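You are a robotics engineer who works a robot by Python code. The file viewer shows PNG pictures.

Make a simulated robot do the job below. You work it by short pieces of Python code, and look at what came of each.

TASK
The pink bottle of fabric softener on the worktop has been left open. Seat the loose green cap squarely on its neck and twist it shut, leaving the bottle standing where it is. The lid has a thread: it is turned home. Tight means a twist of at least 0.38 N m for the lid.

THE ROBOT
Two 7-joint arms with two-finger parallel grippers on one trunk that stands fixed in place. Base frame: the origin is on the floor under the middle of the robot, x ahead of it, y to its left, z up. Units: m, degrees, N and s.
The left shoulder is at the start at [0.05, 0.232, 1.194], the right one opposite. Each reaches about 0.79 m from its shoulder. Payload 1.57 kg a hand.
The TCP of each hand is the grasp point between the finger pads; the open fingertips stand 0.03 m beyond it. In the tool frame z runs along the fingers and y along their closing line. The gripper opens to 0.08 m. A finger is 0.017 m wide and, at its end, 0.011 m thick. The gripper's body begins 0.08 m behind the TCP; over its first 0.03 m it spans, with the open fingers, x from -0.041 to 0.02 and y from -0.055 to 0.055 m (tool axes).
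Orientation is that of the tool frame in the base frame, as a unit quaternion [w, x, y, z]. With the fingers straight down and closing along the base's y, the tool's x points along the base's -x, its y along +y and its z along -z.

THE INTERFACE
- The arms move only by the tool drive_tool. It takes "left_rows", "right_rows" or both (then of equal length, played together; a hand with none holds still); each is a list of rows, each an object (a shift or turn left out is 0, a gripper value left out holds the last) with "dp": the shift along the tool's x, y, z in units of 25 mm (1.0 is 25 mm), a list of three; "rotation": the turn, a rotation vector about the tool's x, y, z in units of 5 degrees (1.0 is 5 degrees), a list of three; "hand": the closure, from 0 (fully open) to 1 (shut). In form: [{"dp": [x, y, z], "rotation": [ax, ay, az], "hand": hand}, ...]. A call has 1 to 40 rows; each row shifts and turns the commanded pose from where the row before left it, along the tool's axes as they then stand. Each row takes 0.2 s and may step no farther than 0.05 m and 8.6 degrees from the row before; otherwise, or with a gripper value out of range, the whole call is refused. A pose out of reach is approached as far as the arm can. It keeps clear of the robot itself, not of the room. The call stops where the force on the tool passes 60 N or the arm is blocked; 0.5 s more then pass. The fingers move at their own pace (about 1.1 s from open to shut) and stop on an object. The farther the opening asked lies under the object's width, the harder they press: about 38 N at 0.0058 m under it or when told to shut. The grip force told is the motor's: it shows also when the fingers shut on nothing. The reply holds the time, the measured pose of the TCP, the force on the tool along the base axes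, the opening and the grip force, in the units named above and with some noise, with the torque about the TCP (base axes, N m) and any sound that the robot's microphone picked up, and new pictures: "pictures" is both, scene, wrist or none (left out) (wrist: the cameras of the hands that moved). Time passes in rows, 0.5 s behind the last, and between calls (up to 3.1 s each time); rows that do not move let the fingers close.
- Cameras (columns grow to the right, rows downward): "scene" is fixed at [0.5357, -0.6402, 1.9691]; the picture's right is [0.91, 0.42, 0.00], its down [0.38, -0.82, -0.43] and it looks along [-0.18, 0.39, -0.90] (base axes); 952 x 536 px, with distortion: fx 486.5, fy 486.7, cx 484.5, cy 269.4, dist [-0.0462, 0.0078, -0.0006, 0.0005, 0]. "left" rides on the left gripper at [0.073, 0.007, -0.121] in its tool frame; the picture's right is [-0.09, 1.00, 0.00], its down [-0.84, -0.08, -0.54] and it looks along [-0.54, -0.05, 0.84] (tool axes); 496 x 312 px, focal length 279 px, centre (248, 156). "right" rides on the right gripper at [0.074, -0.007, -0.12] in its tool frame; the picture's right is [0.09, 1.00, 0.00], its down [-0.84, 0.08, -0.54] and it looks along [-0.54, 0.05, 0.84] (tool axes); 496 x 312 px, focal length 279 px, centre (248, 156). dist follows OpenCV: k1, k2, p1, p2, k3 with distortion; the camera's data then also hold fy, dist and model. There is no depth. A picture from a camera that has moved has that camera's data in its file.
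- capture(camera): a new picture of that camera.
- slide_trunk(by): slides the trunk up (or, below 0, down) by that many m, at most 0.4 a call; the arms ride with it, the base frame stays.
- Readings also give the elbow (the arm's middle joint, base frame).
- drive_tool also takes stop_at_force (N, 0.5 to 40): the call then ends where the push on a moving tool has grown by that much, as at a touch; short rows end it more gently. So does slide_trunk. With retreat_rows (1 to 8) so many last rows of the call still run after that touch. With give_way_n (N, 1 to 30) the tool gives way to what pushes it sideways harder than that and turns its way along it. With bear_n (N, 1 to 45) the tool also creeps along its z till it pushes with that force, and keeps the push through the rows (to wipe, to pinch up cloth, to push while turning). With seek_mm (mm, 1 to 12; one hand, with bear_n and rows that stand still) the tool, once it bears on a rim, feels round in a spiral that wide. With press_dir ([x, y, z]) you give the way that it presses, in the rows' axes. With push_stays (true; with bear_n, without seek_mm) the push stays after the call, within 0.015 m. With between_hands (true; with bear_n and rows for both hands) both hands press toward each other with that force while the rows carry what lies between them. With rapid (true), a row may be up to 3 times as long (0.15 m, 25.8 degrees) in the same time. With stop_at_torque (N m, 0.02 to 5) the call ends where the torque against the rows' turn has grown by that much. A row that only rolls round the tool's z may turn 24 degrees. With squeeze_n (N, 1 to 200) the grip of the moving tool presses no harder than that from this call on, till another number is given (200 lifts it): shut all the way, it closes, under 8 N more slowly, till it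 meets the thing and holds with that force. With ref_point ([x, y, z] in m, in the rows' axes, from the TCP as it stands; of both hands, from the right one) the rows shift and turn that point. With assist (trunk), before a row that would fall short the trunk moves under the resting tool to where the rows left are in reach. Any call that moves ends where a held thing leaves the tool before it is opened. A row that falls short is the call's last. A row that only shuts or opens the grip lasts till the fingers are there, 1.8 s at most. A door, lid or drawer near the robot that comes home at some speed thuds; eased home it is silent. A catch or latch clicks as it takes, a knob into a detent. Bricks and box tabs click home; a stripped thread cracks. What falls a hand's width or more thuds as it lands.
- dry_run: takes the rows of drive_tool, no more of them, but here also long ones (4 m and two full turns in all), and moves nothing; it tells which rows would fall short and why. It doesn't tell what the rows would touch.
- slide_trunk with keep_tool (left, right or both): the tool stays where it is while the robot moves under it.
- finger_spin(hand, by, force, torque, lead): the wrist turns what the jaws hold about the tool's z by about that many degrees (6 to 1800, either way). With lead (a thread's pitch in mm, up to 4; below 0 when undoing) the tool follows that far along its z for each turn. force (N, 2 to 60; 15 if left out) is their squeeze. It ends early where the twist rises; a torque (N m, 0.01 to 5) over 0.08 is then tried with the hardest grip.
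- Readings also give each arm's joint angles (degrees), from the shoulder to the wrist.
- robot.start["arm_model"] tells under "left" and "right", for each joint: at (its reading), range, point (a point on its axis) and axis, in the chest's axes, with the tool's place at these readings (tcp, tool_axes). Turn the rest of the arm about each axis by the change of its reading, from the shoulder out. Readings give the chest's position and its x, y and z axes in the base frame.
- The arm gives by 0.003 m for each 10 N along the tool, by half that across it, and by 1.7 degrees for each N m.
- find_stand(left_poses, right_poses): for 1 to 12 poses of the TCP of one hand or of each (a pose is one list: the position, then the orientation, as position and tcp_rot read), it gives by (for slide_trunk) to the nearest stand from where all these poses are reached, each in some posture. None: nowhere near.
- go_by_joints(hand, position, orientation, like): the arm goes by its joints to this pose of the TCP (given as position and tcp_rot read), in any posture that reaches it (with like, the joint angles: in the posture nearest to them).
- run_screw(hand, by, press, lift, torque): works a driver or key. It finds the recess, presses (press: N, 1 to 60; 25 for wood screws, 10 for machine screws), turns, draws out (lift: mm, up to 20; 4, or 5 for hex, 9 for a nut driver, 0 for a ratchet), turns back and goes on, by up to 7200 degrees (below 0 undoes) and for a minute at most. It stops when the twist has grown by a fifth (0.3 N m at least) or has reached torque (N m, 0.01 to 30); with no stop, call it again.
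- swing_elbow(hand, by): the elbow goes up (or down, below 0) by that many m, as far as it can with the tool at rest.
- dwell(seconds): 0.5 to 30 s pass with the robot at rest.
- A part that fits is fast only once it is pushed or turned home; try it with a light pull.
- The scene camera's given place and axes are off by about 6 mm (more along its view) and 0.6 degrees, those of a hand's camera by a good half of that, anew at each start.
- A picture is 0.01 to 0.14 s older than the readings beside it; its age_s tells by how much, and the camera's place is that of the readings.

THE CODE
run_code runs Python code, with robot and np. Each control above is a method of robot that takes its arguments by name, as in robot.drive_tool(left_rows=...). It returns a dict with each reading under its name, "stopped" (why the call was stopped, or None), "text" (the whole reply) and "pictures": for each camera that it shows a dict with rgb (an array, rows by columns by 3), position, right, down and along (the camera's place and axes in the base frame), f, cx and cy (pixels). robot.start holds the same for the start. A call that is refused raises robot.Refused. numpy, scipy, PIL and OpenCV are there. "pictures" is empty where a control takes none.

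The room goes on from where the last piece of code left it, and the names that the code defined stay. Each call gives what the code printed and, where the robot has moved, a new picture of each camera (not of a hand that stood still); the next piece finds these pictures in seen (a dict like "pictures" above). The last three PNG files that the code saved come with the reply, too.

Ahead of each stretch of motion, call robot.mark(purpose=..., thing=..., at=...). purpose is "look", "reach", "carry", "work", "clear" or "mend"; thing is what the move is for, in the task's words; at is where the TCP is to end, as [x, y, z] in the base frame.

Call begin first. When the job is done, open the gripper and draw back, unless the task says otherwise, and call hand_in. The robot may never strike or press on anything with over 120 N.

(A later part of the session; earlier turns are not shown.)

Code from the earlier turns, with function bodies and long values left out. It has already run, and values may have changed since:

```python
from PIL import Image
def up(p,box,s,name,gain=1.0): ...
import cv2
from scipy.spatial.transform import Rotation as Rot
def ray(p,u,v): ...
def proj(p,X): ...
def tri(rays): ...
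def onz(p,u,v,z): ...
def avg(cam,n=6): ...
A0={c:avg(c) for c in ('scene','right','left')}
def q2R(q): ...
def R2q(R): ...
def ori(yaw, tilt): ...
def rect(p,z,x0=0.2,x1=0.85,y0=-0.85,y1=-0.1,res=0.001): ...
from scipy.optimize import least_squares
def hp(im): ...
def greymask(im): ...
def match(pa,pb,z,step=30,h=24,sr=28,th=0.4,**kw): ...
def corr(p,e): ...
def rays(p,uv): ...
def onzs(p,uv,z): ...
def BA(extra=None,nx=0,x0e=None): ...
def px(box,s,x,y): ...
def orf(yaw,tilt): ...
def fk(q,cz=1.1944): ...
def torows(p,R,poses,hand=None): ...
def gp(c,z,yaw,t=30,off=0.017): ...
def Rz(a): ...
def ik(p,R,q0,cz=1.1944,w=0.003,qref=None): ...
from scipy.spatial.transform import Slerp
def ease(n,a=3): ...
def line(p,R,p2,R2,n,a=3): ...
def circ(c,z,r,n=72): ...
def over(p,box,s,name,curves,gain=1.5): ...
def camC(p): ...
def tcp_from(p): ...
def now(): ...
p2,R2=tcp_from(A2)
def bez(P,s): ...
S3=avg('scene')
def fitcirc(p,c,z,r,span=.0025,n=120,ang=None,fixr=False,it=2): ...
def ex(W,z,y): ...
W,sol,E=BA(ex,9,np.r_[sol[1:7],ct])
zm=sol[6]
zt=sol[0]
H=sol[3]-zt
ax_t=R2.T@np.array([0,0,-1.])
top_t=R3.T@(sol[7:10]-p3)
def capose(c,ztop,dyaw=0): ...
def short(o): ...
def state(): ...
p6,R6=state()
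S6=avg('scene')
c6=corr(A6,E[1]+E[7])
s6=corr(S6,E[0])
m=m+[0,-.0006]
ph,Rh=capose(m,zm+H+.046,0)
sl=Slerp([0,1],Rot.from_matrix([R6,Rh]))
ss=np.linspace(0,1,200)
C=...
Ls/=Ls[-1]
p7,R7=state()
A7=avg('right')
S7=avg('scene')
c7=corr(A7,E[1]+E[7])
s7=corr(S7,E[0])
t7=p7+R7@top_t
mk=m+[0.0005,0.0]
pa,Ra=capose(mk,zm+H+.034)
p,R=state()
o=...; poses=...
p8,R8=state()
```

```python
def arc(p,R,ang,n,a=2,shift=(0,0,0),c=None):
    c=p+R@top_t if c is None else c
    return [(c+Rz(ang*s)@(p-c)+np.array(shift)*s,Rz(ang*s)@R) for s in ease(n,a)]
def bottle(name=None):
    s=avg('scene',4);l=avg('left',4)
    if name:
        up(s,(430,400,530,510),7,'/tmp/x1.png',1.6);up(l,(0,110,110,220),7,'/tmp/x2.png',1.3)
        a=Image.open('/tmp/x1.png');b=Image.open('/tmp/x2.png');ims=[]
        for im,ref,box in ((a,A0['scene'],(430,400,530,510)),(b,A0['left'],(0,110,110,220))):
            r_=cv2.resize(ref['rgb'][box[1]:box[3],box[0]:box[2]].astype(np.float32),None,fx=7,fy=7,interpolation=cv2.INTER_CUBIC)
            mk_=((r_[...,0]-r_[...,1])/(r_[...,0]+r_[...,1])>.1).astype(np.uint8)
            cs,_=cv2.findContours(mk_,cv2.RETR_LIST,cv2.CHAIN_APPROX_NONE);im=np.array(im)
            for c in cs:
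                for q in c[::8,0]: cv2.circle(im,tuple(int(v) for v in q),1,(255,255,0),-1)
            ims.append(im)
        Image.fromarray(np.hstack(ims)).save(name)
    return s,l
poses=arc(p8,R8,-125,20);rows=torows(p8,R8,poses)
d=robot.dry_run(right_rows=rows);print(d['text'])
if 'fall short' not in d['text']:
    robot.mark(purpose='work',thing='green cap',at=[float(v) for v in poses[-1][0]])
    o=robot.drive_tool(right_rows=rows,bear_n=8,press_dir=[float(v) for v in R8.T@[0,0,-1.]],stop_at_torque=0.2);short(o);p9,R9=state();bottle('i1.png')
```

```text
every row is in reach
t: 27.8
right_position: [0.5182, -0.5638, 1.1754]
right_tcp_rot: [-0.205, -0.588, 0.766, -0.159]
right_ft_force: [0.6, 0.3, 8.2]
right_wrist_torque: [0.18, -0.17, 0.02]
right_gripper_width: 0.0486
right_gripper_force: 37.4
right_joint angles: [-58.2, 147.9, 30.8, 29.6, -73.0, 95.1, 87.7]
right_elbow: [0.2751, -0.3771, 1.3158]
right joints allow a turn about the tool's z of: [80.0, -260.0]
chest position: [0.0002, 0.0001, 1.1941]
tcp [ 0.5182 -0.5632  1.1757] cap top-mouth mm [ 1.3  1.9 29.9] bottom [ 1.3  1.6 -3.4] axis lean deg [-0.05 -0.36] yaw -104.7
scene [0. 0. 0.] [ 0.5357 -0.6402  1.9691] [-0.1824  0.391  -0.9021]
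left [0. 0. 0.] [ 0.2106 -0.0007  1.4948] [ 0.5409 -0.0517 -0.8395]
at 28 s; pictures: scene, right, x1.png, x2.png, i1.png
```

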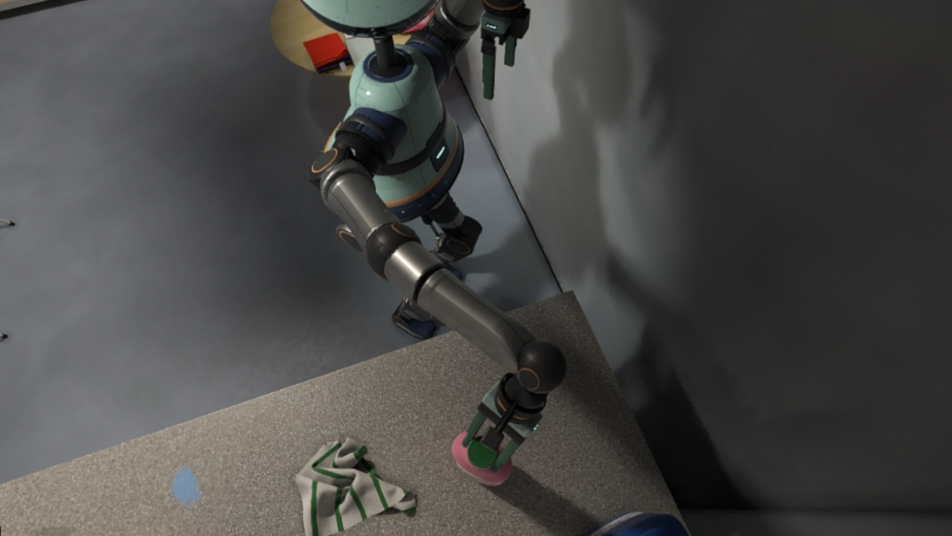

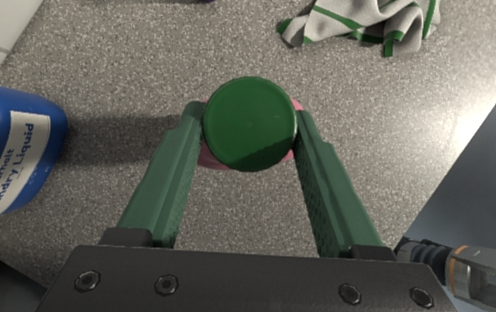

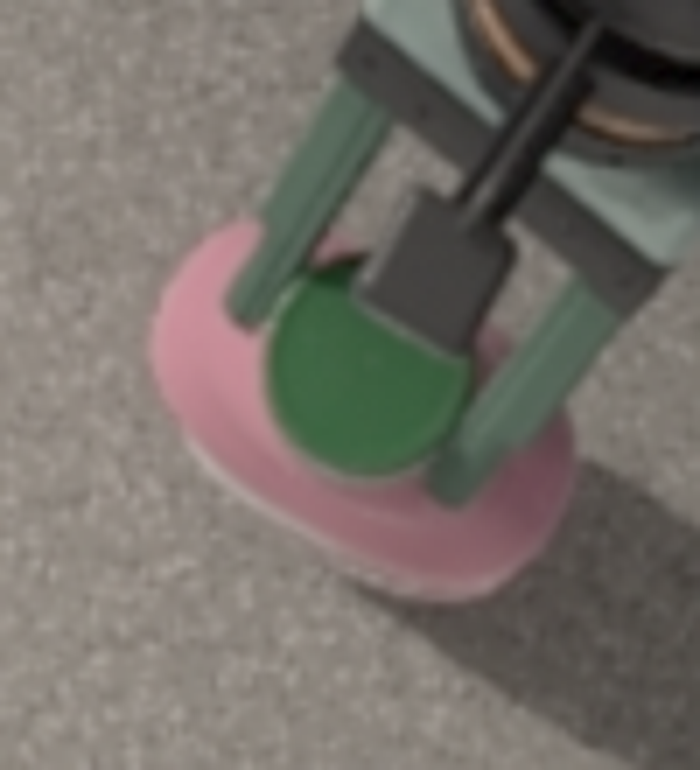

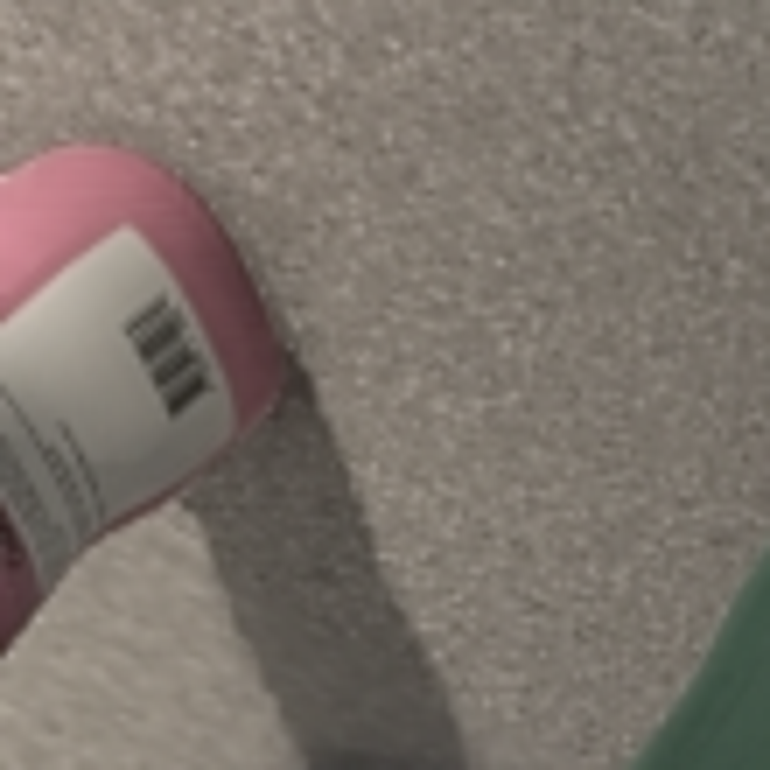

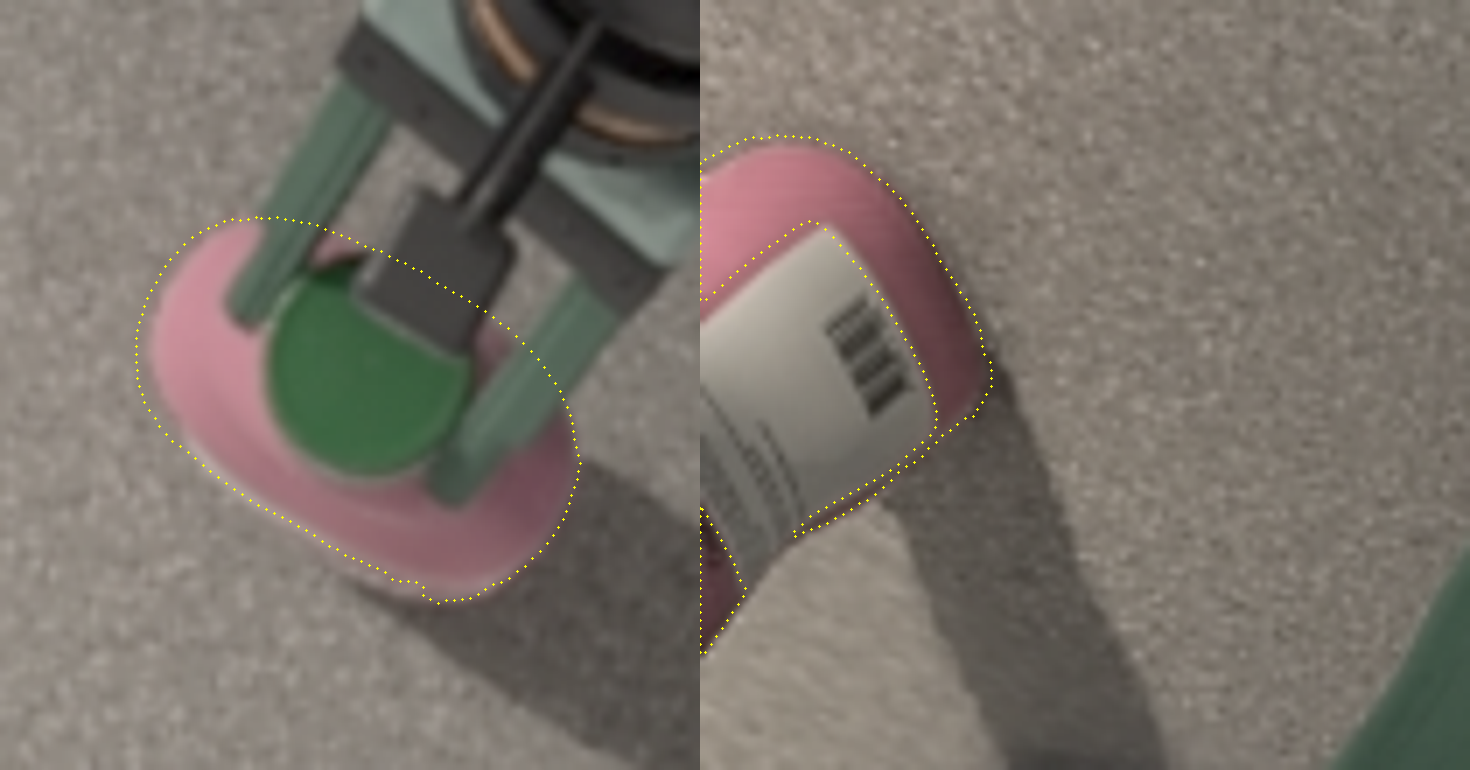

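```python
import os
def bottle(name):
    s=avg('scene',4);l=avg('left',4);ims=[]
    for p_,ref,box in ((s,A0['scene'],(430,400,530,510)),(l,A0['left'],(0,110,110,220))):
        z=lambda q:cv2.resize(q['rgb'][box[1]:box[3],box[0]:box[2]].astype(np.float32),None,fx=6,fy=6,interpolation=cv2.INTER_CUBIC)
        r_=z(ref);im=np.ascontiguousarray((np.clip(z(p_)/255,0,1)**(1/1.5)*255).astype(np.uint8))
        cs,_=cv2.findContours(((r_[...,0]-r_[...,1])/(r_[...,0]+r_[...,1])>.2).astype(np.uint8),cv2.RETR_LIST,cv2.CHAIN_APPROX_NONE)
        for c in cs:
            for q in c[::8,0]: cv2.circle(im,tuple(int(v) for v in q),1,(255,255,0),-1)
        ims.append(im)
    Image.fromarray(np.hstack(ims)).save(name);return s,l
def capinhand():
    a=avg('right',3);p,R=tcp_from(a);c=corr(a,E[1]+E[7]);t=p+R@top_t
    _,cc,r=fitcirc(c,t[:2],t[2],.024,span=.004,it=3)
    print('cap - grip centre mm',((cc-t[:2])*1000).round(1),'higher by mm',round((r/.02395-1)*141,1));return cc-t[:2]
capinhand()
poses=arc(p9,R9,125,16)
o=robot.drive_tool(right_rows=[{'hand':0.2}]+torows(p9,R9,poses));short(o);p,R=state();e=capinhand();bottle('i2.png')
```

```text
right [0. 0. 0.] [ 0.5228 -0.5679  1.3166] [-0.0335  0.0565 -0.9979]
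  fit [ 0.5144 -0.5722] 0.02406 120 med res 0.2
cap - grip centre mm [-0. -0.] higher by mm 0.7
t: 32.7
right_position: [0.5048, -0.5762, 1.1697]
right_tcp_rot: [-0.049, 0.952, 0.168, 0.251]
right_ft_force: [0.1, -0.6, 0.9]
right_wrist_torque: [0.0, 0.02, 0.02]
right_gripper_width: 0.0636
right_gripper_force: 0.0
right_joint angles: [-42.5, 116.7, 43.8, 47.3, -54.0, 79.9, -42.4]
right_elbow: [0.1577, -0.4874, 1.288]
right joints allow a turn about the tool's z of: [220.0, -130.0]
chest position: [0.0004, -0.0001, 1.1918]
tcp [ 0.5033 -0.5764  1.1693] cap top-mouth mm [-0.3 -0.2 23.5] bottom [-0.4  0.  -9.9] axis lean deg [-0.17  0.47] yaw 21.2
right [0. 0. 0.] [ 0.5057 -0.5707  1.3102] [-0.0357 -0.0546 -0.9978]
  fit [ 0.5155 -0.5745] 0.02492 120 med res 0.01
cap - grip centre mm [ 2.6 -0.2] higher by mm 5.7
scene [0. 0. 0.] [ 0.5357 -0.6402  1.9691] [-0.1824  0.391  -0.9021]
left [0. 0. 0.] [ 0.2109 -0.0019  1.4937] [ 0.5407 -0.0517 -0.8397]
at 33 s; pictures: scene, right, i2.png
```

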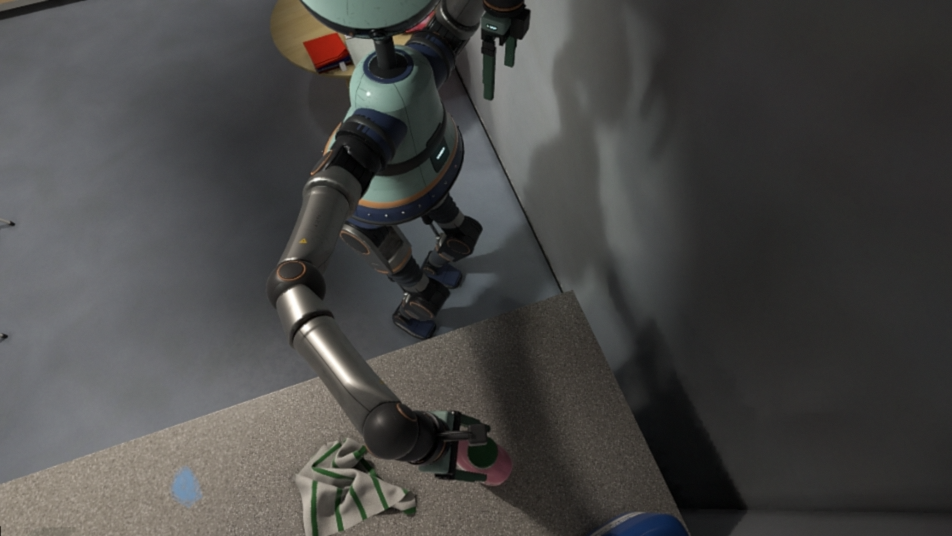

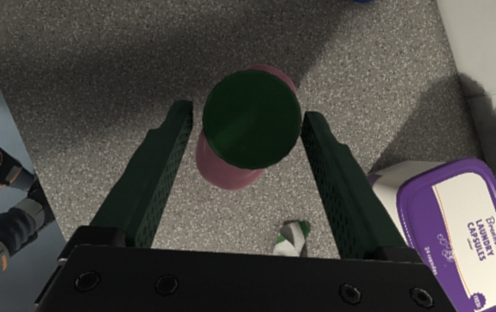

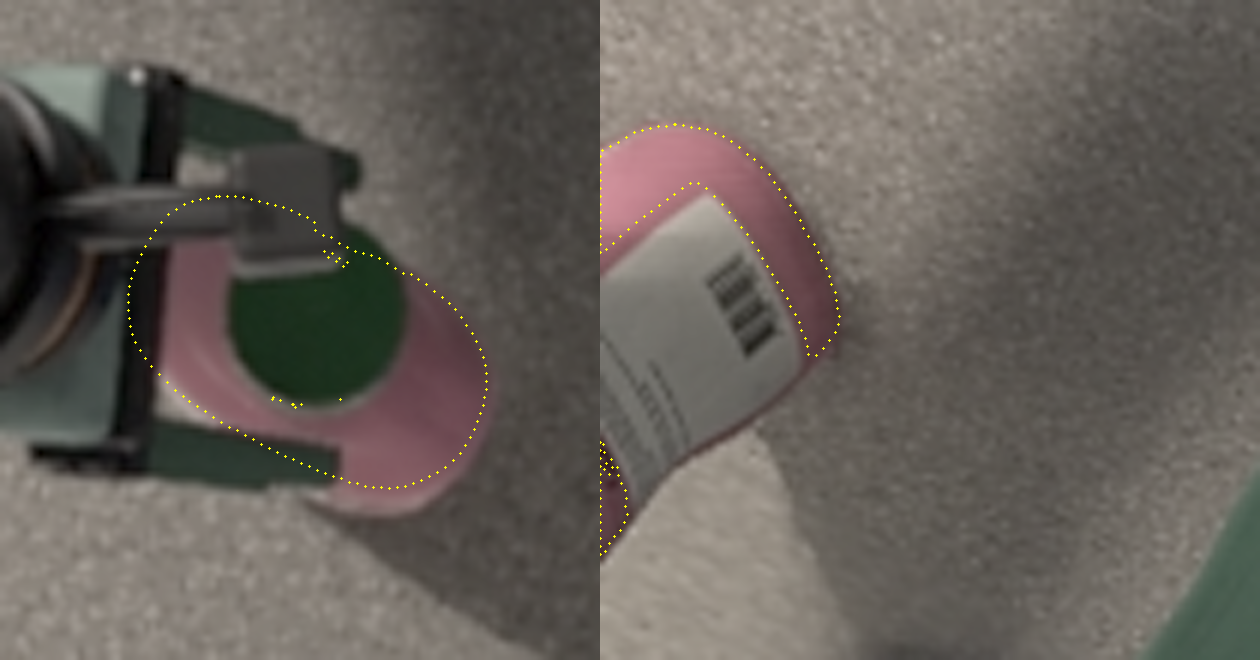

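```python
def regrip(p,R,e,dz):
    t=p+R@top_t;yaw=np.degrees(np.arctan2(R[1,2],R[0,2]))
    y2=np.degrees(np.arctan2(R2[1,2],R2[0,2]))
    pa,Ra=capose(t[:2]+e,t[2]+dz,yaw-y2)
    o=robot.drive_tool(right_rows=torows(p,R,[(pa,Ra)],[0.27])+[{'hand':1.0}]);short(o);return state()
p,R=regrip(p,R,e*.93,.0052);capinhand()
poses=arc(p,R,-123,20);rows=torows(p,R,poses)
d=robot.dry_run(right_rows=rows);print(d['text'])
if 'fall short' not in d['text']:
    o=robot.drive_tool(right_rows=rows,bear_n=12,press_dir=[float(v) for v in R.T@[0,0,-1.]],stop_at_torque=0.16);short(o);p,R=state();capinhand();bottle('i3.png')
```

```text
t: 33.8
right_position: [0.5067, -0.5777, 1.175]
right_tcp_rot: [-0.046, 0.95, 0.175, 0.254]
right_ft_force: [-1.5, 0.2, -0.1]
right_wrist_torque: [-0.02, -0.01, -0.01]
right_gripper_width: 0.0488
right_gripper_force: 37.8
right_joint angles: [-42.8, 117.5, 44.0, 46.0, -53.6, 80.3, -43.7]
right_elbow: [0.1592, -0.4862, 1.2904]
right joints allow a turn about the tool's z of: [220.0, -130.0]
chest position: [0.0003, -0.0001, 1.1918]
tcp [ 0.506  -0.5767  1.1755] cap top-mouth mm [ 2.4 -0.5 29.6] bottom [ 2.5 -0.5 -3.7] axis lean deg [ 0.18 -0.07] yaw 20.8
right [0. 0. 0.] [ 0.5075 -0.5697  1.3163] [-0.0288 -0.0644 -0.9975]
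  fit [ 0.5163 -0.5745] 0.0241 120 med res 0.19
cap - grip centre mm [0.7 0. ] higher by mm 0.9
every row is in reach
t: 38.2
right_position: [0.5188, -0.5644, 1.1749]
right_tcp_rot: [-0.202, -0.608, 0.75, -0.163]
right_ft_force: [1.4, -0.2, 13.6]
right_wrist_torque: [0.06, 0.4, 0.06]
right_gripper_width: 0.0488
right_gripper_force: 37.8
right_joint angles: [-55.5, 148.5, 23.6, 33.3, -67.2, 91.7, 86.2]
right_elbow: [0.272, -0.38, 1.3221]
right joints allow a turn about the tool's z of: [80.0, -260.0]
chest position: [-0.001, 0.0007, 1.1928]
tcp [ 0.5199 -0.5621  1.1734] cap top-mouth mm [ 3.5  2.8 27.6] bottom [ 3.3  2.6 -5.8] axis lean deg [-0.3  -0.34] yaw -102.3
right [0. 0. 0.] [ 0.5254 -0.5666  1.3142] [-0.0409  0.0551 -0.9976]
  fit [ 0.5161 -0.572 ] 0.02416 120 med res 0.19
cap - grip centre mm [-0.5 -0.7] higher by mm 1.3
scene [0. 0. 0.] [ 0.5357 -0.6402  1.9691] [-0.1824  0.391  -0.9021]
left [0. 0. 0.] [ 0.209  -0.0006  1.4951] [ 0.5417 -0.0524 -0.839 ]
at 38 s; pictures: scene, right, i3.png
```

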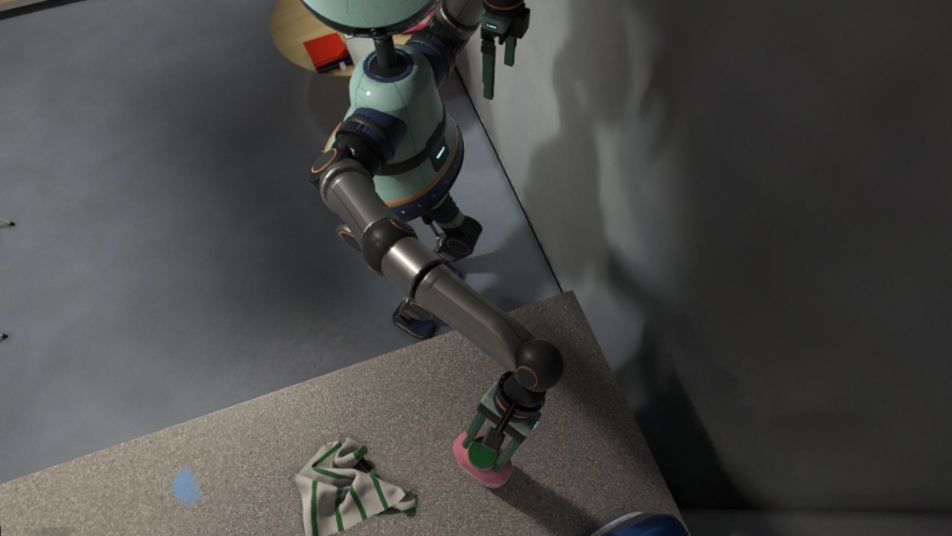

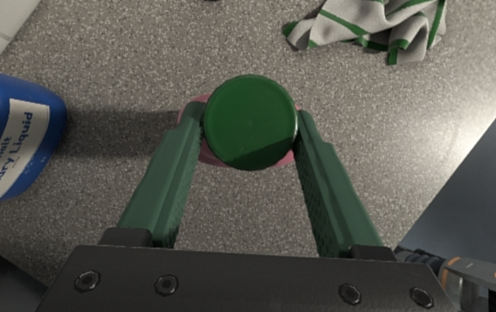

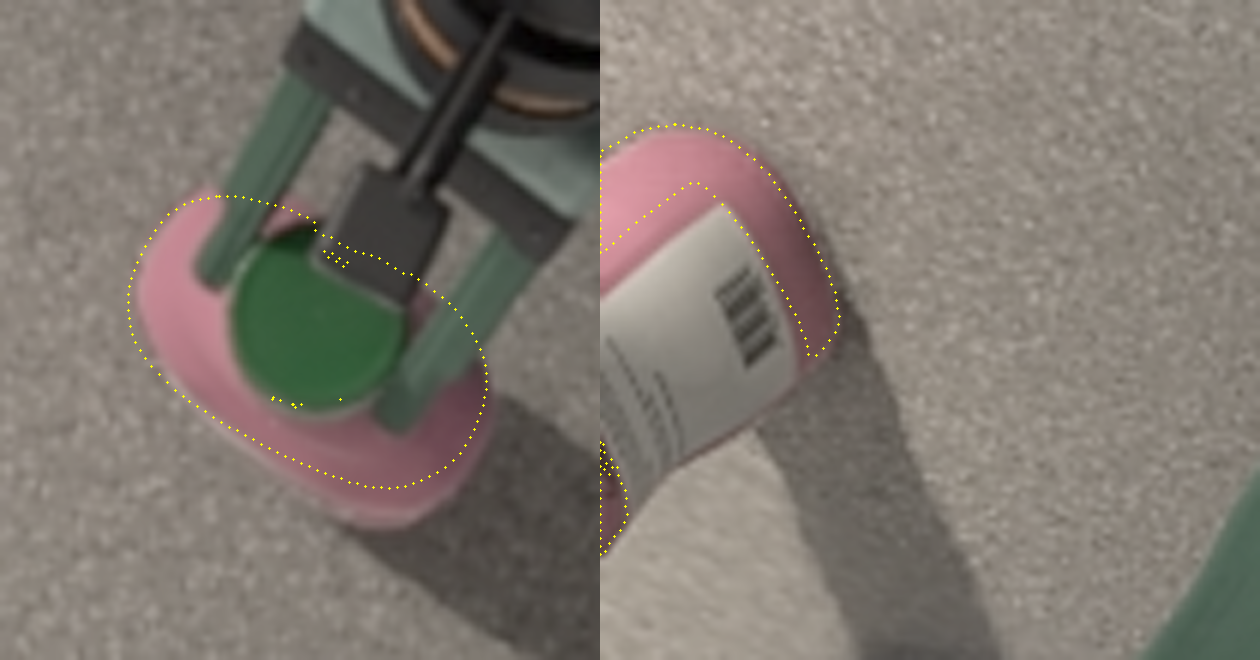

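```python
def bpose(s,name=None):
    q=corr(s,E[0]);im=rect(q,1.06,x0=.44,x1=.59,y0=-.65,y1=-.50,res=.0005)
    f=(im[...,0]-im[...,1])/(im[...,0]+im[...,1]+1)
    mk_=(f>.11).astype(np.uint8)
    cs,_=cv2.findContours(mk_,cv2.RETR_EXTERNAL,cv2.CHAIN_APPROX_NONE);c=np.vstack([k[:,0] for k in cs if len(k)>40])
    P=np.stack([.44+c[:,1]*.0005,-.65+c[:,0]*.0005],1)
    return P,im
Pref,_=bpose(A0['scene'])
from scipy.spatial import cKDTree
T=cKDTree(Pref);cref=np.array([.5131,-.5735])
def bturn(s):
    P,im=bpose(s);best=None
    for a0 in (0,10,20,30):
        def f(x):
            R=Rz(x[2])[:2,:2];return T.query((P-cref-x[:2]/1000)@R.T+cref)[0]*1000
        r=least_squares(f,[2,0.5,a0+.5],loss='cauchy',f_scale=.5,diff_step=.02)
        if best is None or r.cost<best.cost: best=r
    print('bottle shift mm',best.x[:2].round(1),'turn cw deg',best.x[2].round(1),'inliers',(best.fun<1).sum(),len(P))
    fitcirc(corr(s,E[0]),cref+best.x[:2]/1000,1.175,.0235,span=.004)
for s in (S6,S7,avg('scene')): bturn(s)
```

```text
scene [0. 0. 0.] [ 0.5357 -0.6402  1.9691] [-0.1824  0.391  -0.9021]
bottle shift mm [ 0.1 -1. ] turn cw deg -1.5 inliers 573 585
  fit [ 0.5142 -0.5765] 0.02043 120 med res 0.18
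bottle shift mm [ 0.  -0.2] turn cw deg -0.1 inliers 251 819
  fit [ 0.5137 -0.569 ] 0.02468 120 med res 0.22
bottle shift mm [ 3.  -0.9] turn cw deg 9.1 inliers 404 792
  fit [ 0.517  -0.5739] 0.02372 119 med res 0.82
at 38 s; pictures: none, as the robot has not moved
```

```python
p,R=now()
pu=p+[0,0,.0045]
poses=arc(pu,R,114,15)
o=robot.drive_tool(right_rows=torows(p,R,[(pu,R)])+[{'hand':0.2}]+torows(pu,R,poses));short(o);p,R=state();e=capinhand();s,l=bottle('i4.png');bturn(s)
```

```text
t: 42.6
right_position: [0.5074, -0.5761, 1.1711]
right_tcp_rot: [-0.028, 0.961, 0.098, 0.257]
right_ft_force: [-1.1, 0.2, -0.1]
right_wrist_torque: [0.04, -0.01, -0.01]
right_gripper_width: 0.0637
right_gripper_force: 0.0
right_joint angles: [-38.3, 114.8, 41.7, 54.5, -59.6, 75.6, -29.8]
right_elbow: [0.1493, -0.4947, 1.2915]
right joints allow a turn about the tool's z of: [210.0, -140.0]
chest position: [-0.0015, -0.0006, 1.1916]
tcp [ 0.5074 -0.5755  1.17  ] cap top-mouth mm [ 4.  -0.8 24.2] bottom [ 4.1 -0.7 -9.2] axis lean deg [0.2  0.19] yaw 12.1
right [0. 0. 0.] [ 0.5099 -0.5695  1.3109] [-0.0381 -0.0539 -0.9978]
  fit [ 0.5187 -0.5757] 0.02473 119 med res 0.02
cap - grip centre mm [ 1.5 -0.8] higher by mm 4.6
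scene [0. 0. 0.] [ 0.5357 -0.6402  1.9691] [-0.1824  0.391  -0.9021]
left [0. 0. 0.] [ 0.2102 -0.0007  1.4939] [ 0.5398 -0.0516 -0.8402]
bottle shift mm [ 4.2 -0.3] turn cw deg 8.4 inliers 256 849
  fit [ 0.5169 -0.574 ] 0.02315 118 med res 0.18
at 43 s; pictures: scene, right, i4.png
```

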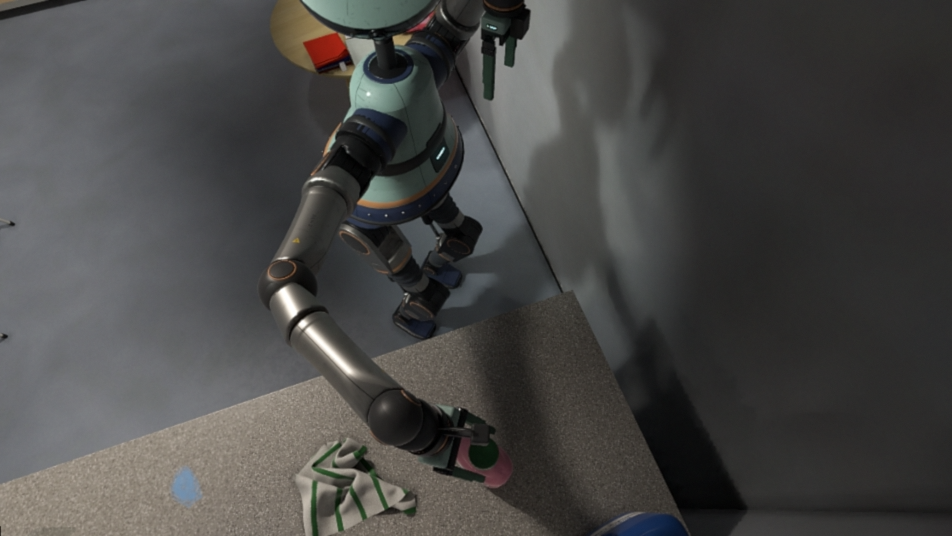

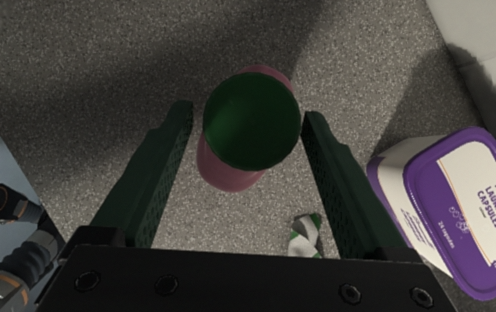

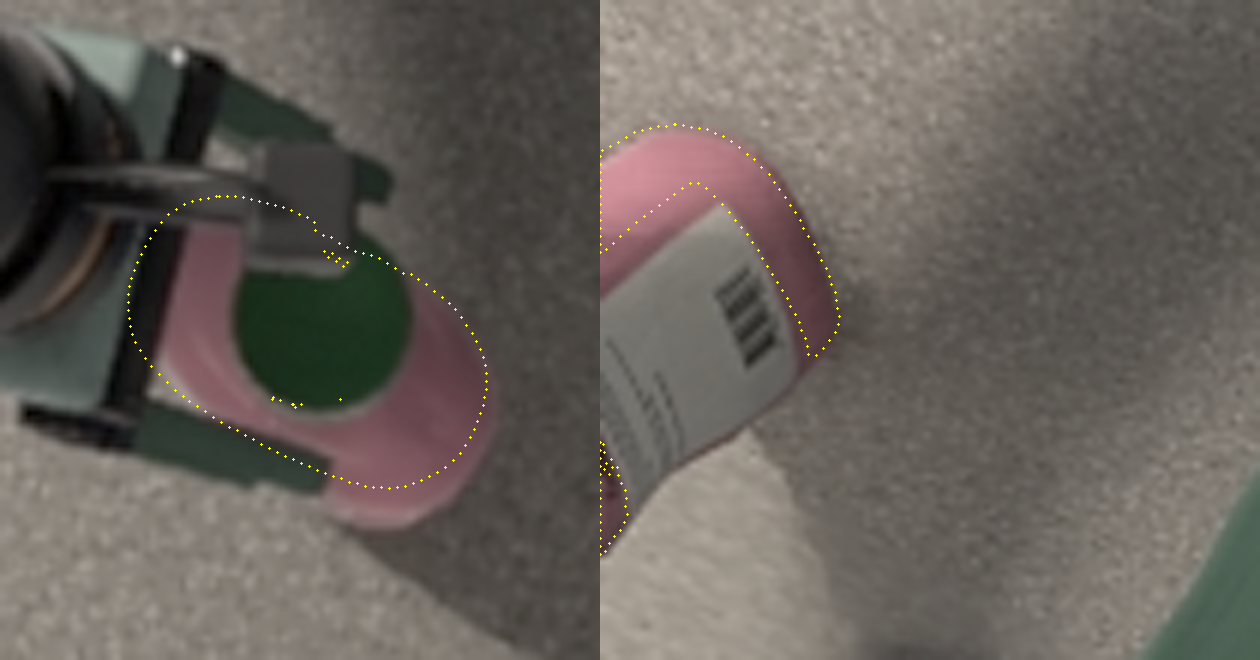

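```python
def wr(o):
    p,R=now();F=np.array(o['right_ft_force']);Mo=np.array(o['right_wrist_torque'])
    c=p+R@top_t;r=p-np.r_[c[:2],zt];Q=Mo+np.cross(r,F);N=F[2]+7
    print('F',F,'M',Mo,'twist',Q[2].round(3),'cop mm',(np.array([-Q[1],Q[0]])/N*1000).round(0),'stopped:',o['stopped'])
    for l_ in o['text'].split('\n'):
        if 'sound' in l_ or 'heard' in l_: print(l_)
    return F,Q
p,R=regrip(p,R,e*.95,.0038);capinhand()
pd=[float(v) for v in R.T@[0,0,-1.]]
hd=np.r_[R[:2,2],0];hd/=np.linalg.norm(hd)
rows=torows(p,R,[(p+hd*.0015*s,R) for s in (.4,.8,1,1,1,1)])
o=robot.drive_tool(right_rows=rows,bear_n=28,press_dir=pd);short(o);F,Q=wr(o);p,R=state();capinhand();s,l=bottle('i5.png');bturn(s)
```

```text
t: 43.7
right_position: [0.5071, -0.5759, 1.1729]
right_tcp_rot: [-0.026, 0.961, 0.102, 0.257]
right_ft_force: [-0.3, 0.4, 0.5]
right_wrist_torque: [-0.01, 0.0, 0.01]
right_gripper_width: 0.0482
right_gripper_force: 38.2
right_joint angles: [-38.3, 115.4, 41.7, 53.7, -59.4, 75.9, -30.7]
right_elbow: [0.1481, -0.4918, 1.2947]
right joints allow a turn about the tool's z of: [210.0, -140.0]
chest position: [-0.0015, -0.0006, 1.1916]
tcp [ 0.5075 -0.5749  1.1736] cap top-mouth mm [ 4.1 -0.1 27.8] bottom [ 4.2 -0.3 -5.6] axis lean deg [ 0.21 -0.32] yaw 11.6
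right [0. 0. 0.] [ 0.5099 -0.5676  1.3144] [-0.0375 -0.0631 -0.9973]
  fit [ 0.5183 -0.5741] 0.02406 119 med res 0.03
cap - grip centre mm [1.1 0.1] higher by mm 0.6
t: 45.1
right_position: [0.508, -0.5739, 1.1728]
right_tcp_rot: [-0.021, 0.959, 0.104, 0.264]
right_ft_force: [-2.1, -3.0, 27.4]
right_mean force: [-2.9, -2.87, 25.58]
right_wrist_torque: [-0.13, 0.3, 0.0]
right_gripper_width: 0.0482
right_gripper_force: 37.8
right_joint angles: [-38.1, 114.8, 41.4, 54.9, -59.7, 74.4, -30.4]
right_elbow: [0.1486, -0.4955, 1.2905]
right joints allow a turn about the tool's z of: [210.0, -140.0]
chest position: [-0.0024, 0.0018, 1.1935]
F [-2.1 -3.  27.4] M [-0.13  0.3   0.  ] twist 0.028 cop mm [-0. 19.] stopped: None
tcp [ 0.5065 -0.572   1.1738] cap top-mouth mm [ 3.1  2.8 28.2] bottom [ 3.8  2.4 -5.2] axis lean deg [ 1.25 -0.7 ] yaw 10.7
right [0. 0. 0.] [ 0.5064 -0.5638  1.3146] [-0.0194 -0.0698 -0.9974]
  fit [ 0.5175 -0.5712] 0.02409 120 med res 0.01
cap - grip centre mm [1.3 0.1] higher by mm 0.8
scene [0. 0. 0.] [ 0.5357 -0.6402  1.9691] [-0.1824  0.391  -0.9021]
left [0. 0. 0.] [0.2072 0.0009 1.4949] [ 0.5421 -0.0527 -0.8386]
bottle shift mm [6.7 2.6] turn cw deg 14.6 inliers 221 800
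  fit [ 0.5176 -0.5714] 0.02309 120 med res 0.18
at 45 s; pictures: scene, right, i5.png
```

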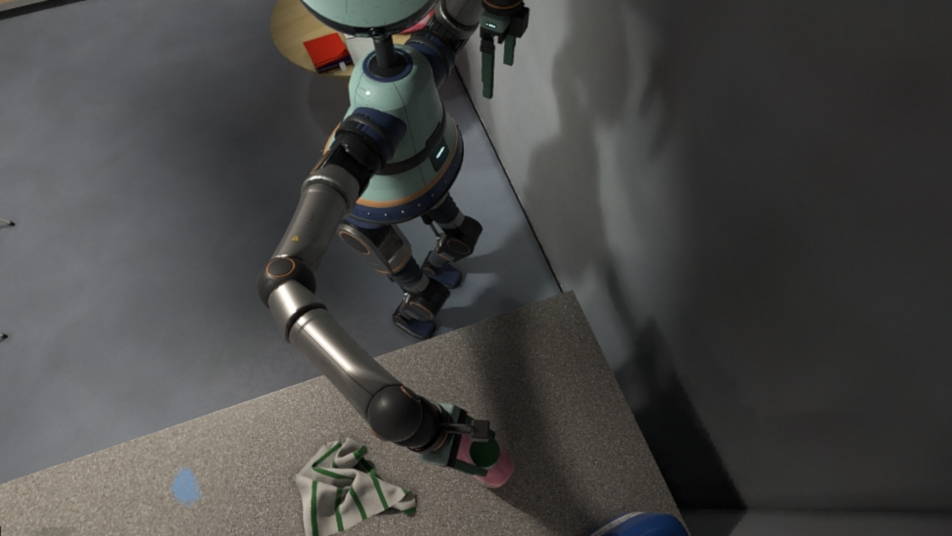

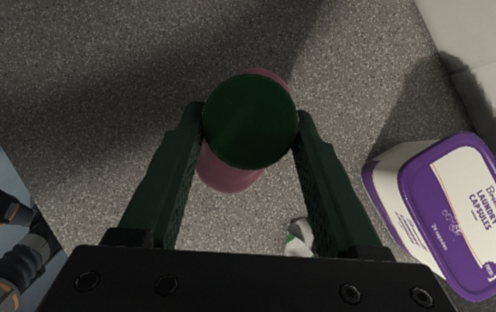

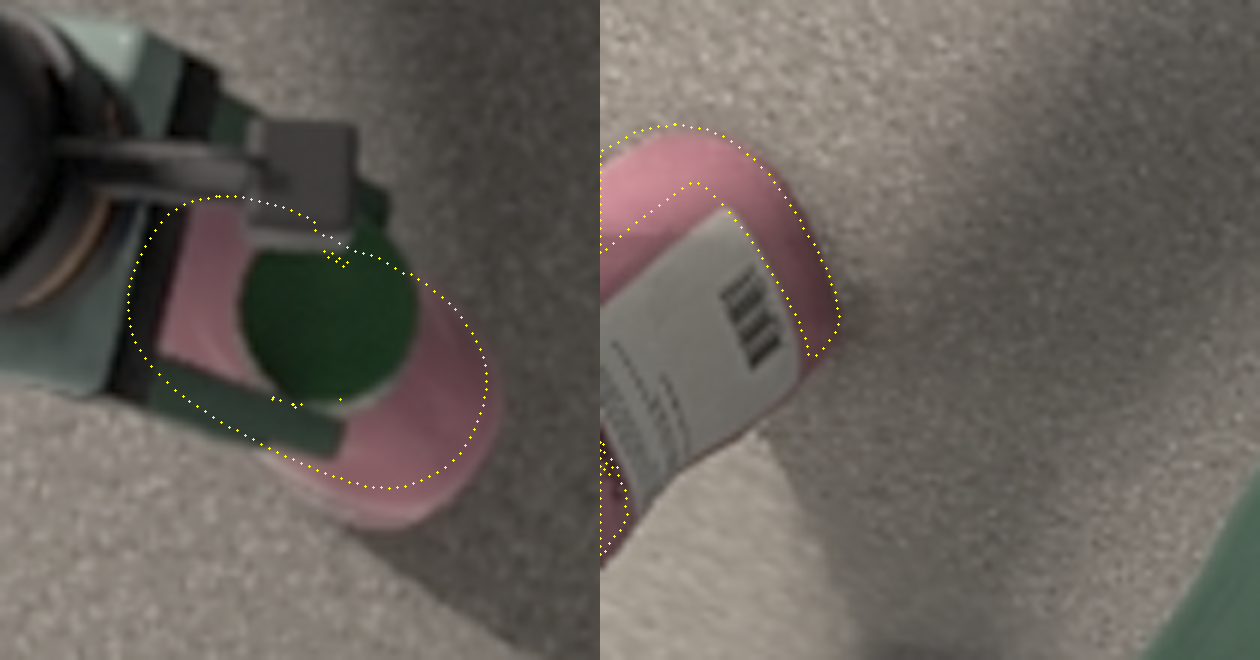

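```python
def seg(ang,n,shift,bear=28,tq=0.25,pre=1,drift=(0,0),name=None,lean=None):
    p,R=now();sh_=np.r_[shift,0.]
    c=p+R@top2+sh_
    poses=[(p+sh_*(i+1)/pre,R) for i in range(pre)]+arc(p+sh_,R,ang,n,a=1,c=c,shift=np.r_[drift,0.])
    o=robot.drive_tool(right_rows=torows(p,R,poses),bear_n=bear,press_dir=[float(v) for v in R.T@[0,0,-1.]],stop_at_torque=tq)
    print('t',o['t'],'chest',o['chest position'],o['right_joint angles'],o['right_gripper_width'])
    F,Q=wr(o);state();capinhand();s,l=bottle(name or 'j.png');bturn(s);return o,F,Q
top2=top_t+R.T@np.array([.0012,.0001,0])
o,F,Q=seg(-20,5,(-.0003,-.0033),pre=2,name='j1.png')
```

```text
t 47.7 chest [-0.0005, 0.0005, 1.1928] [-29.9, 114.3, 34.0, 66.4, -70.6, 68.4, -2.1] 0.0482
F [ 0.5 -0.4  3.3] M [0.02 0.13 0.02] twist 0.023 cop mm [-28.  13.] stopped: stopped in row 7 (right hand): the torque grew by the amount asked; the commanded pose is now the measured one
tcp [ 0.51   -0.5711  1.1729] cap top-mouth mm [ 6.3  0.5 27.3] bottom [ 7.2  0.1 -6.1] axis lean deg [ 1.55 -0.68] yaw -7.7
right [0. 0. 0.] [ 0.5111 -0.5642  1.3137] [-0.0308 -0.0528 -0.9981]
  fit [ 0.5207 -0.5739] 0.02406 119 med res 0.19
cap - grip centre mm [ 1.3 -0.3] higher by mm 0.7
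scene [0. 0. 0.] [ 0.5357 -0.6402  1.9691] [-0.1824  0.391  -0.9021]
left [0. 0. 0.] [ 0.2107 -0.0001  1.4953] [ 0.5409 -0.0504 -0.8396]
bottle shift mm [ 8.9 -0.1] turn cw deg 15.1 inliers 256 844
  fit [ 0.5213 -0.5736] 0.02317 118 med res 0.2
at 48 s; pictures: scene, right, j1.png
```

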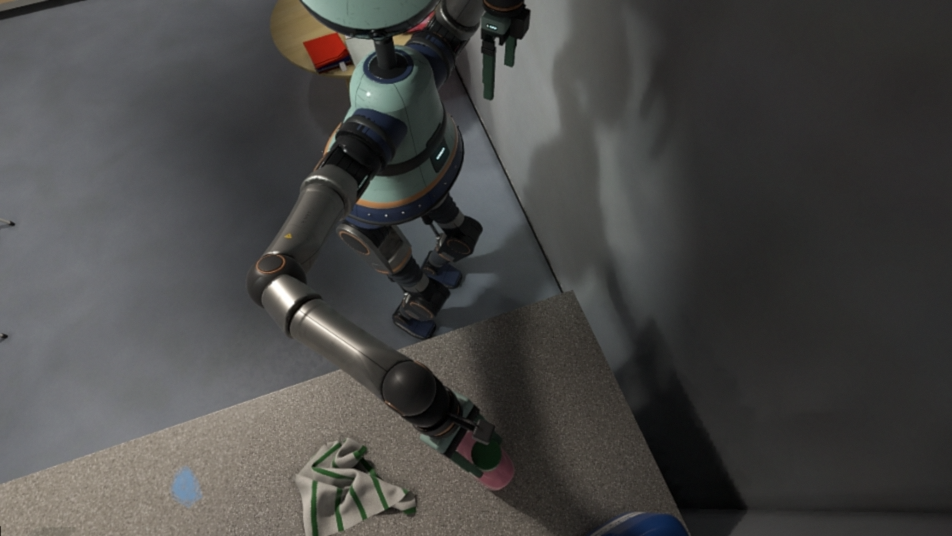

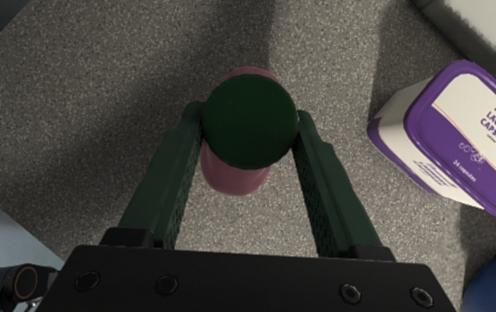

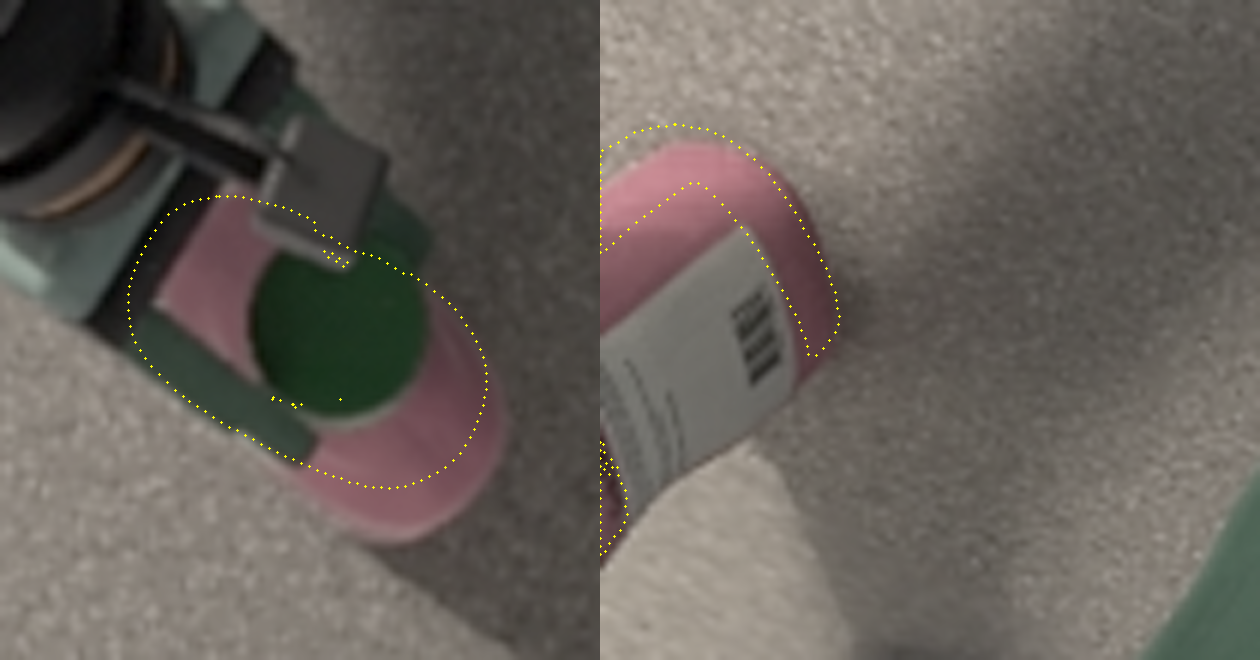

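```python
def bturn2(name=None):
    a=avg('right',3);q=corr(a,E[1]+E[7]);s=corr(avg('scene',3),E[0]);ims=[]
    for v in (W['s0'],s,q):
        im=rect(v,1.06,x0=.44,x1=.60,y0=-.65,y1=-.50,res=.0004);ims.append((np.clip(im/255,0,1)**(1/1.6)*255).astype(np.uint8))
    if name: Image.fromarray(np.hstack(ims)).save(name)
    return a,s
p,R=now();c=p+R@top2+[0,0,-.012]
def leanrot(lx,ly): return Rot.from_rotvec([ly,-lx,0],degrees=True).as_matrix()
print(leanrot(1,2)@[0,0,-1.])
poses=[]
for s_ in (.35,.7,.9,1,1,1,1):
    L_=leanrot(-2.3*s_,.9*s_);poses.append((c+L_@(p-c)+np.array([.0012,-.0040,0])*s_,L_@R))
o=robot.drive_tool(right_rows=torows(p,R,poses),bear_n=42,press_dir=[float(v) for v in poses[1][1].T@[0,0,-1.]]);short(o);F,Q=wr(o);p,R=state();capinhand();s,l=bottle('j2.png');bturn(s);bturn2('j3.png');Sa,La=s,l
```

```text
[ 0.0174  0.0349 -0.9992]
t: 49.2
right_position: [0.5117, -0.5717, 1.1733]
right_tcp_rot: [0.017, 0.961, -0.058, 0.27]
right_ft_force: [-5.4, -1.3, 42.9]
right_mean force: [-5.44, -0.23, 37.81]
right_wrist_torque: [-0.3, 0.0, -0.09]
right_gripper_width: 0.0482
right_gripper_force: 37.4
right_joint angles: [-31.8, 115.0, 34.2, 64.3, -68.8, 67.8, -3.7]
right_elbow: [0.1339, -0.4945, 1.2982]
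right joints allow a turn about the tool's z of: [180.0, -170.0]
chest position: [-0.005, 0.003, 1.1925]
F [-5.4 -1.3 42.9] M [-0.3   0.   -0.09] twist -0.064 cop mm [20.  3.] stopped: None
tcp [ 0.512  -0.5718  1.1726] cap top-mouth mm [ 8.3 -0.2 27.1] bottom [ 9.1 -0.5 -6.3] axis lean deg [ 1.53 -0.55] yaw -7.3
right [0. 0. 0.] [ 0.5131 -0.5653  1.3135] [-0.031  -0.0506 -0.9983]
  fit [ 0.5226 -0.5746] 0.02406 119 med res 0.2
cap - grip centre mm [ 1.2 -0.3] higher by mm 0.7
scene [0. 0. 0.] [ 0.5357 -0.6402  1.9691] [-0.1824  0.391  -0.9021]
left [0. 0. 0.] [0.205  0.004  1.4949] [ 0.545  -0.0537 -0.8367]
bottle shift mm [9.5 0.4] turn cw deg 17.2 inliers 247 834
  fit [ 0.5218 -0.5738] 0.02309 118 med res 0.2
right [0. 0. 0.] [ 0.5131 -0.5653  1.3135] [-0.031  -0.0506 -0.9983]
scene [0. 0. 0.] [ 0.5357 -0.6402  1.9691] [-0.1824  0.391  -0.9021]
at 49 s; pictures: scene, left, j2.png, j3.png
```

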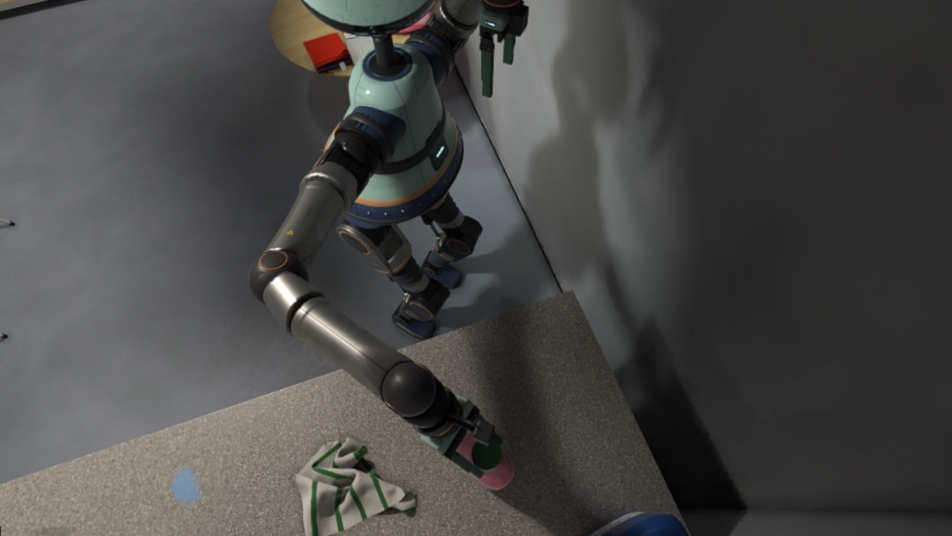

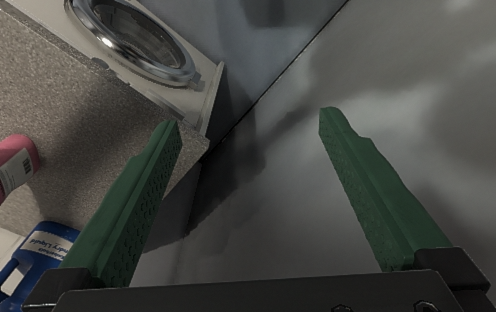

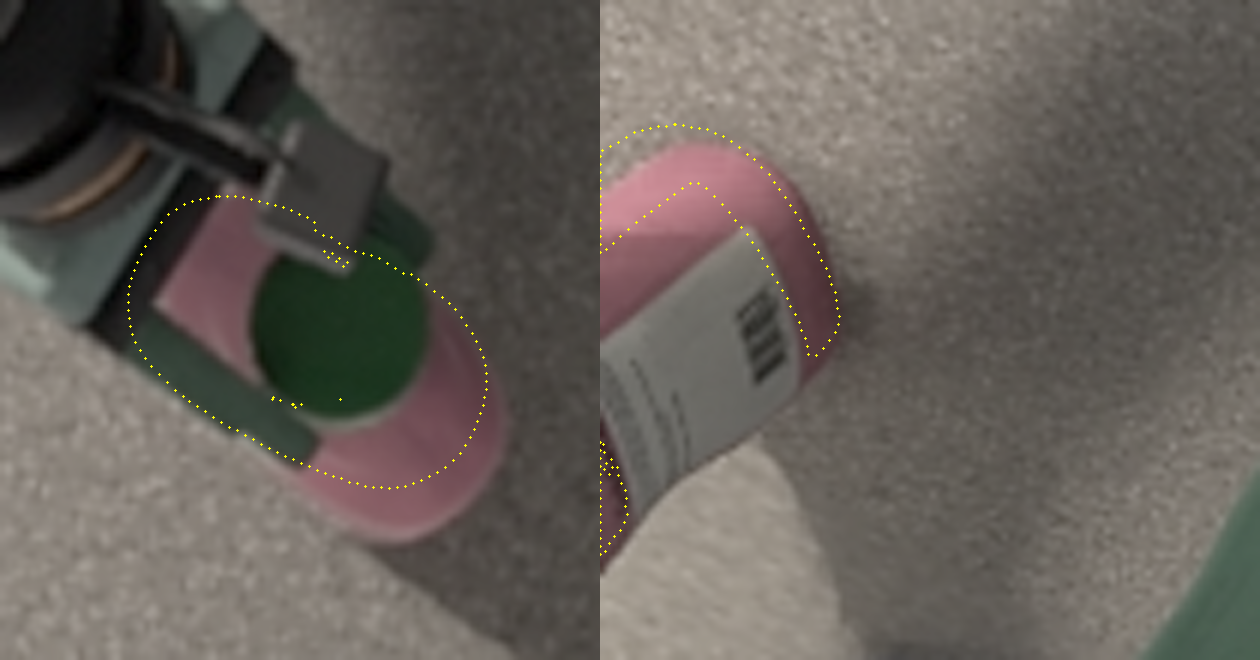

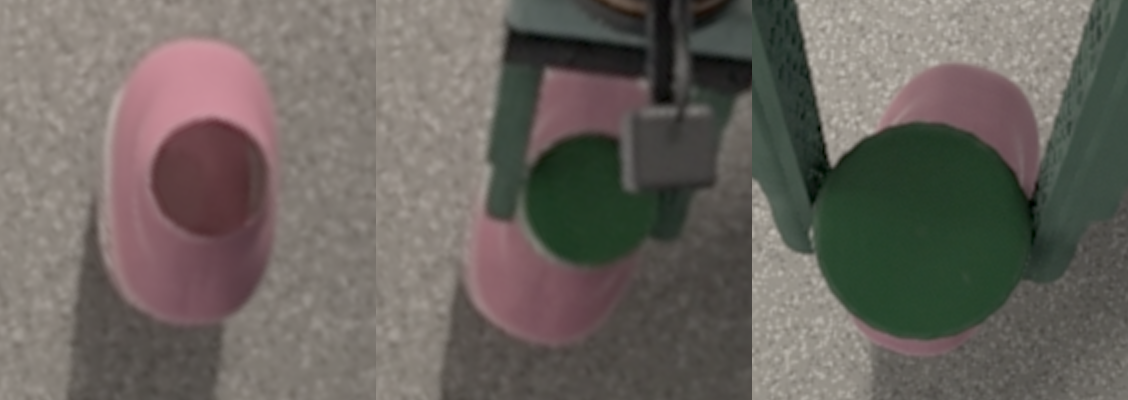

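```python
import io,contextlib
_avg=avg
def avg(cam,n=6):
    with contextlib.redirect_stdout(io.StringIO()): return _avg(cam,n)
o,F,Q=seg(-4,4,(-.0007,0),bear=43,tq=0.65,pre=1,name='k1.png')
```

```text
t 50.8 chest [-0.0047, 0.003, 1.1924] [-30.6, 115.3, 32.9, 66.1, -70.6, 67.1, 1.0] 0.048
F [-2.9 -2.1 43.5] M [-0.17 -0.06  0.34] twist 0.368 cop mm [ 8. 10.] stopped: None
tcp [ 0.5109 -0.57    1.1735] cap top-mouth mm [ 7.   1.1 28. ] bottom [ 7.9  0.8 -5.4] axis lean deg [ 1.58 -0.64] yaw -10.2
  fit [ 0.5214 -0.5733] 0.02409 119 med res 0.19
cap - grip centre mm [ 1.2 -0.3] higher by mm 0.8
bottle shift mm [9.5 0.6] turn cw deg 17.2 inliers 228 814
  fit [ 0.5217 -0.5736] 0.023 118 med res 0.2
at 51 s; pictures: scene, right, k1.png
```

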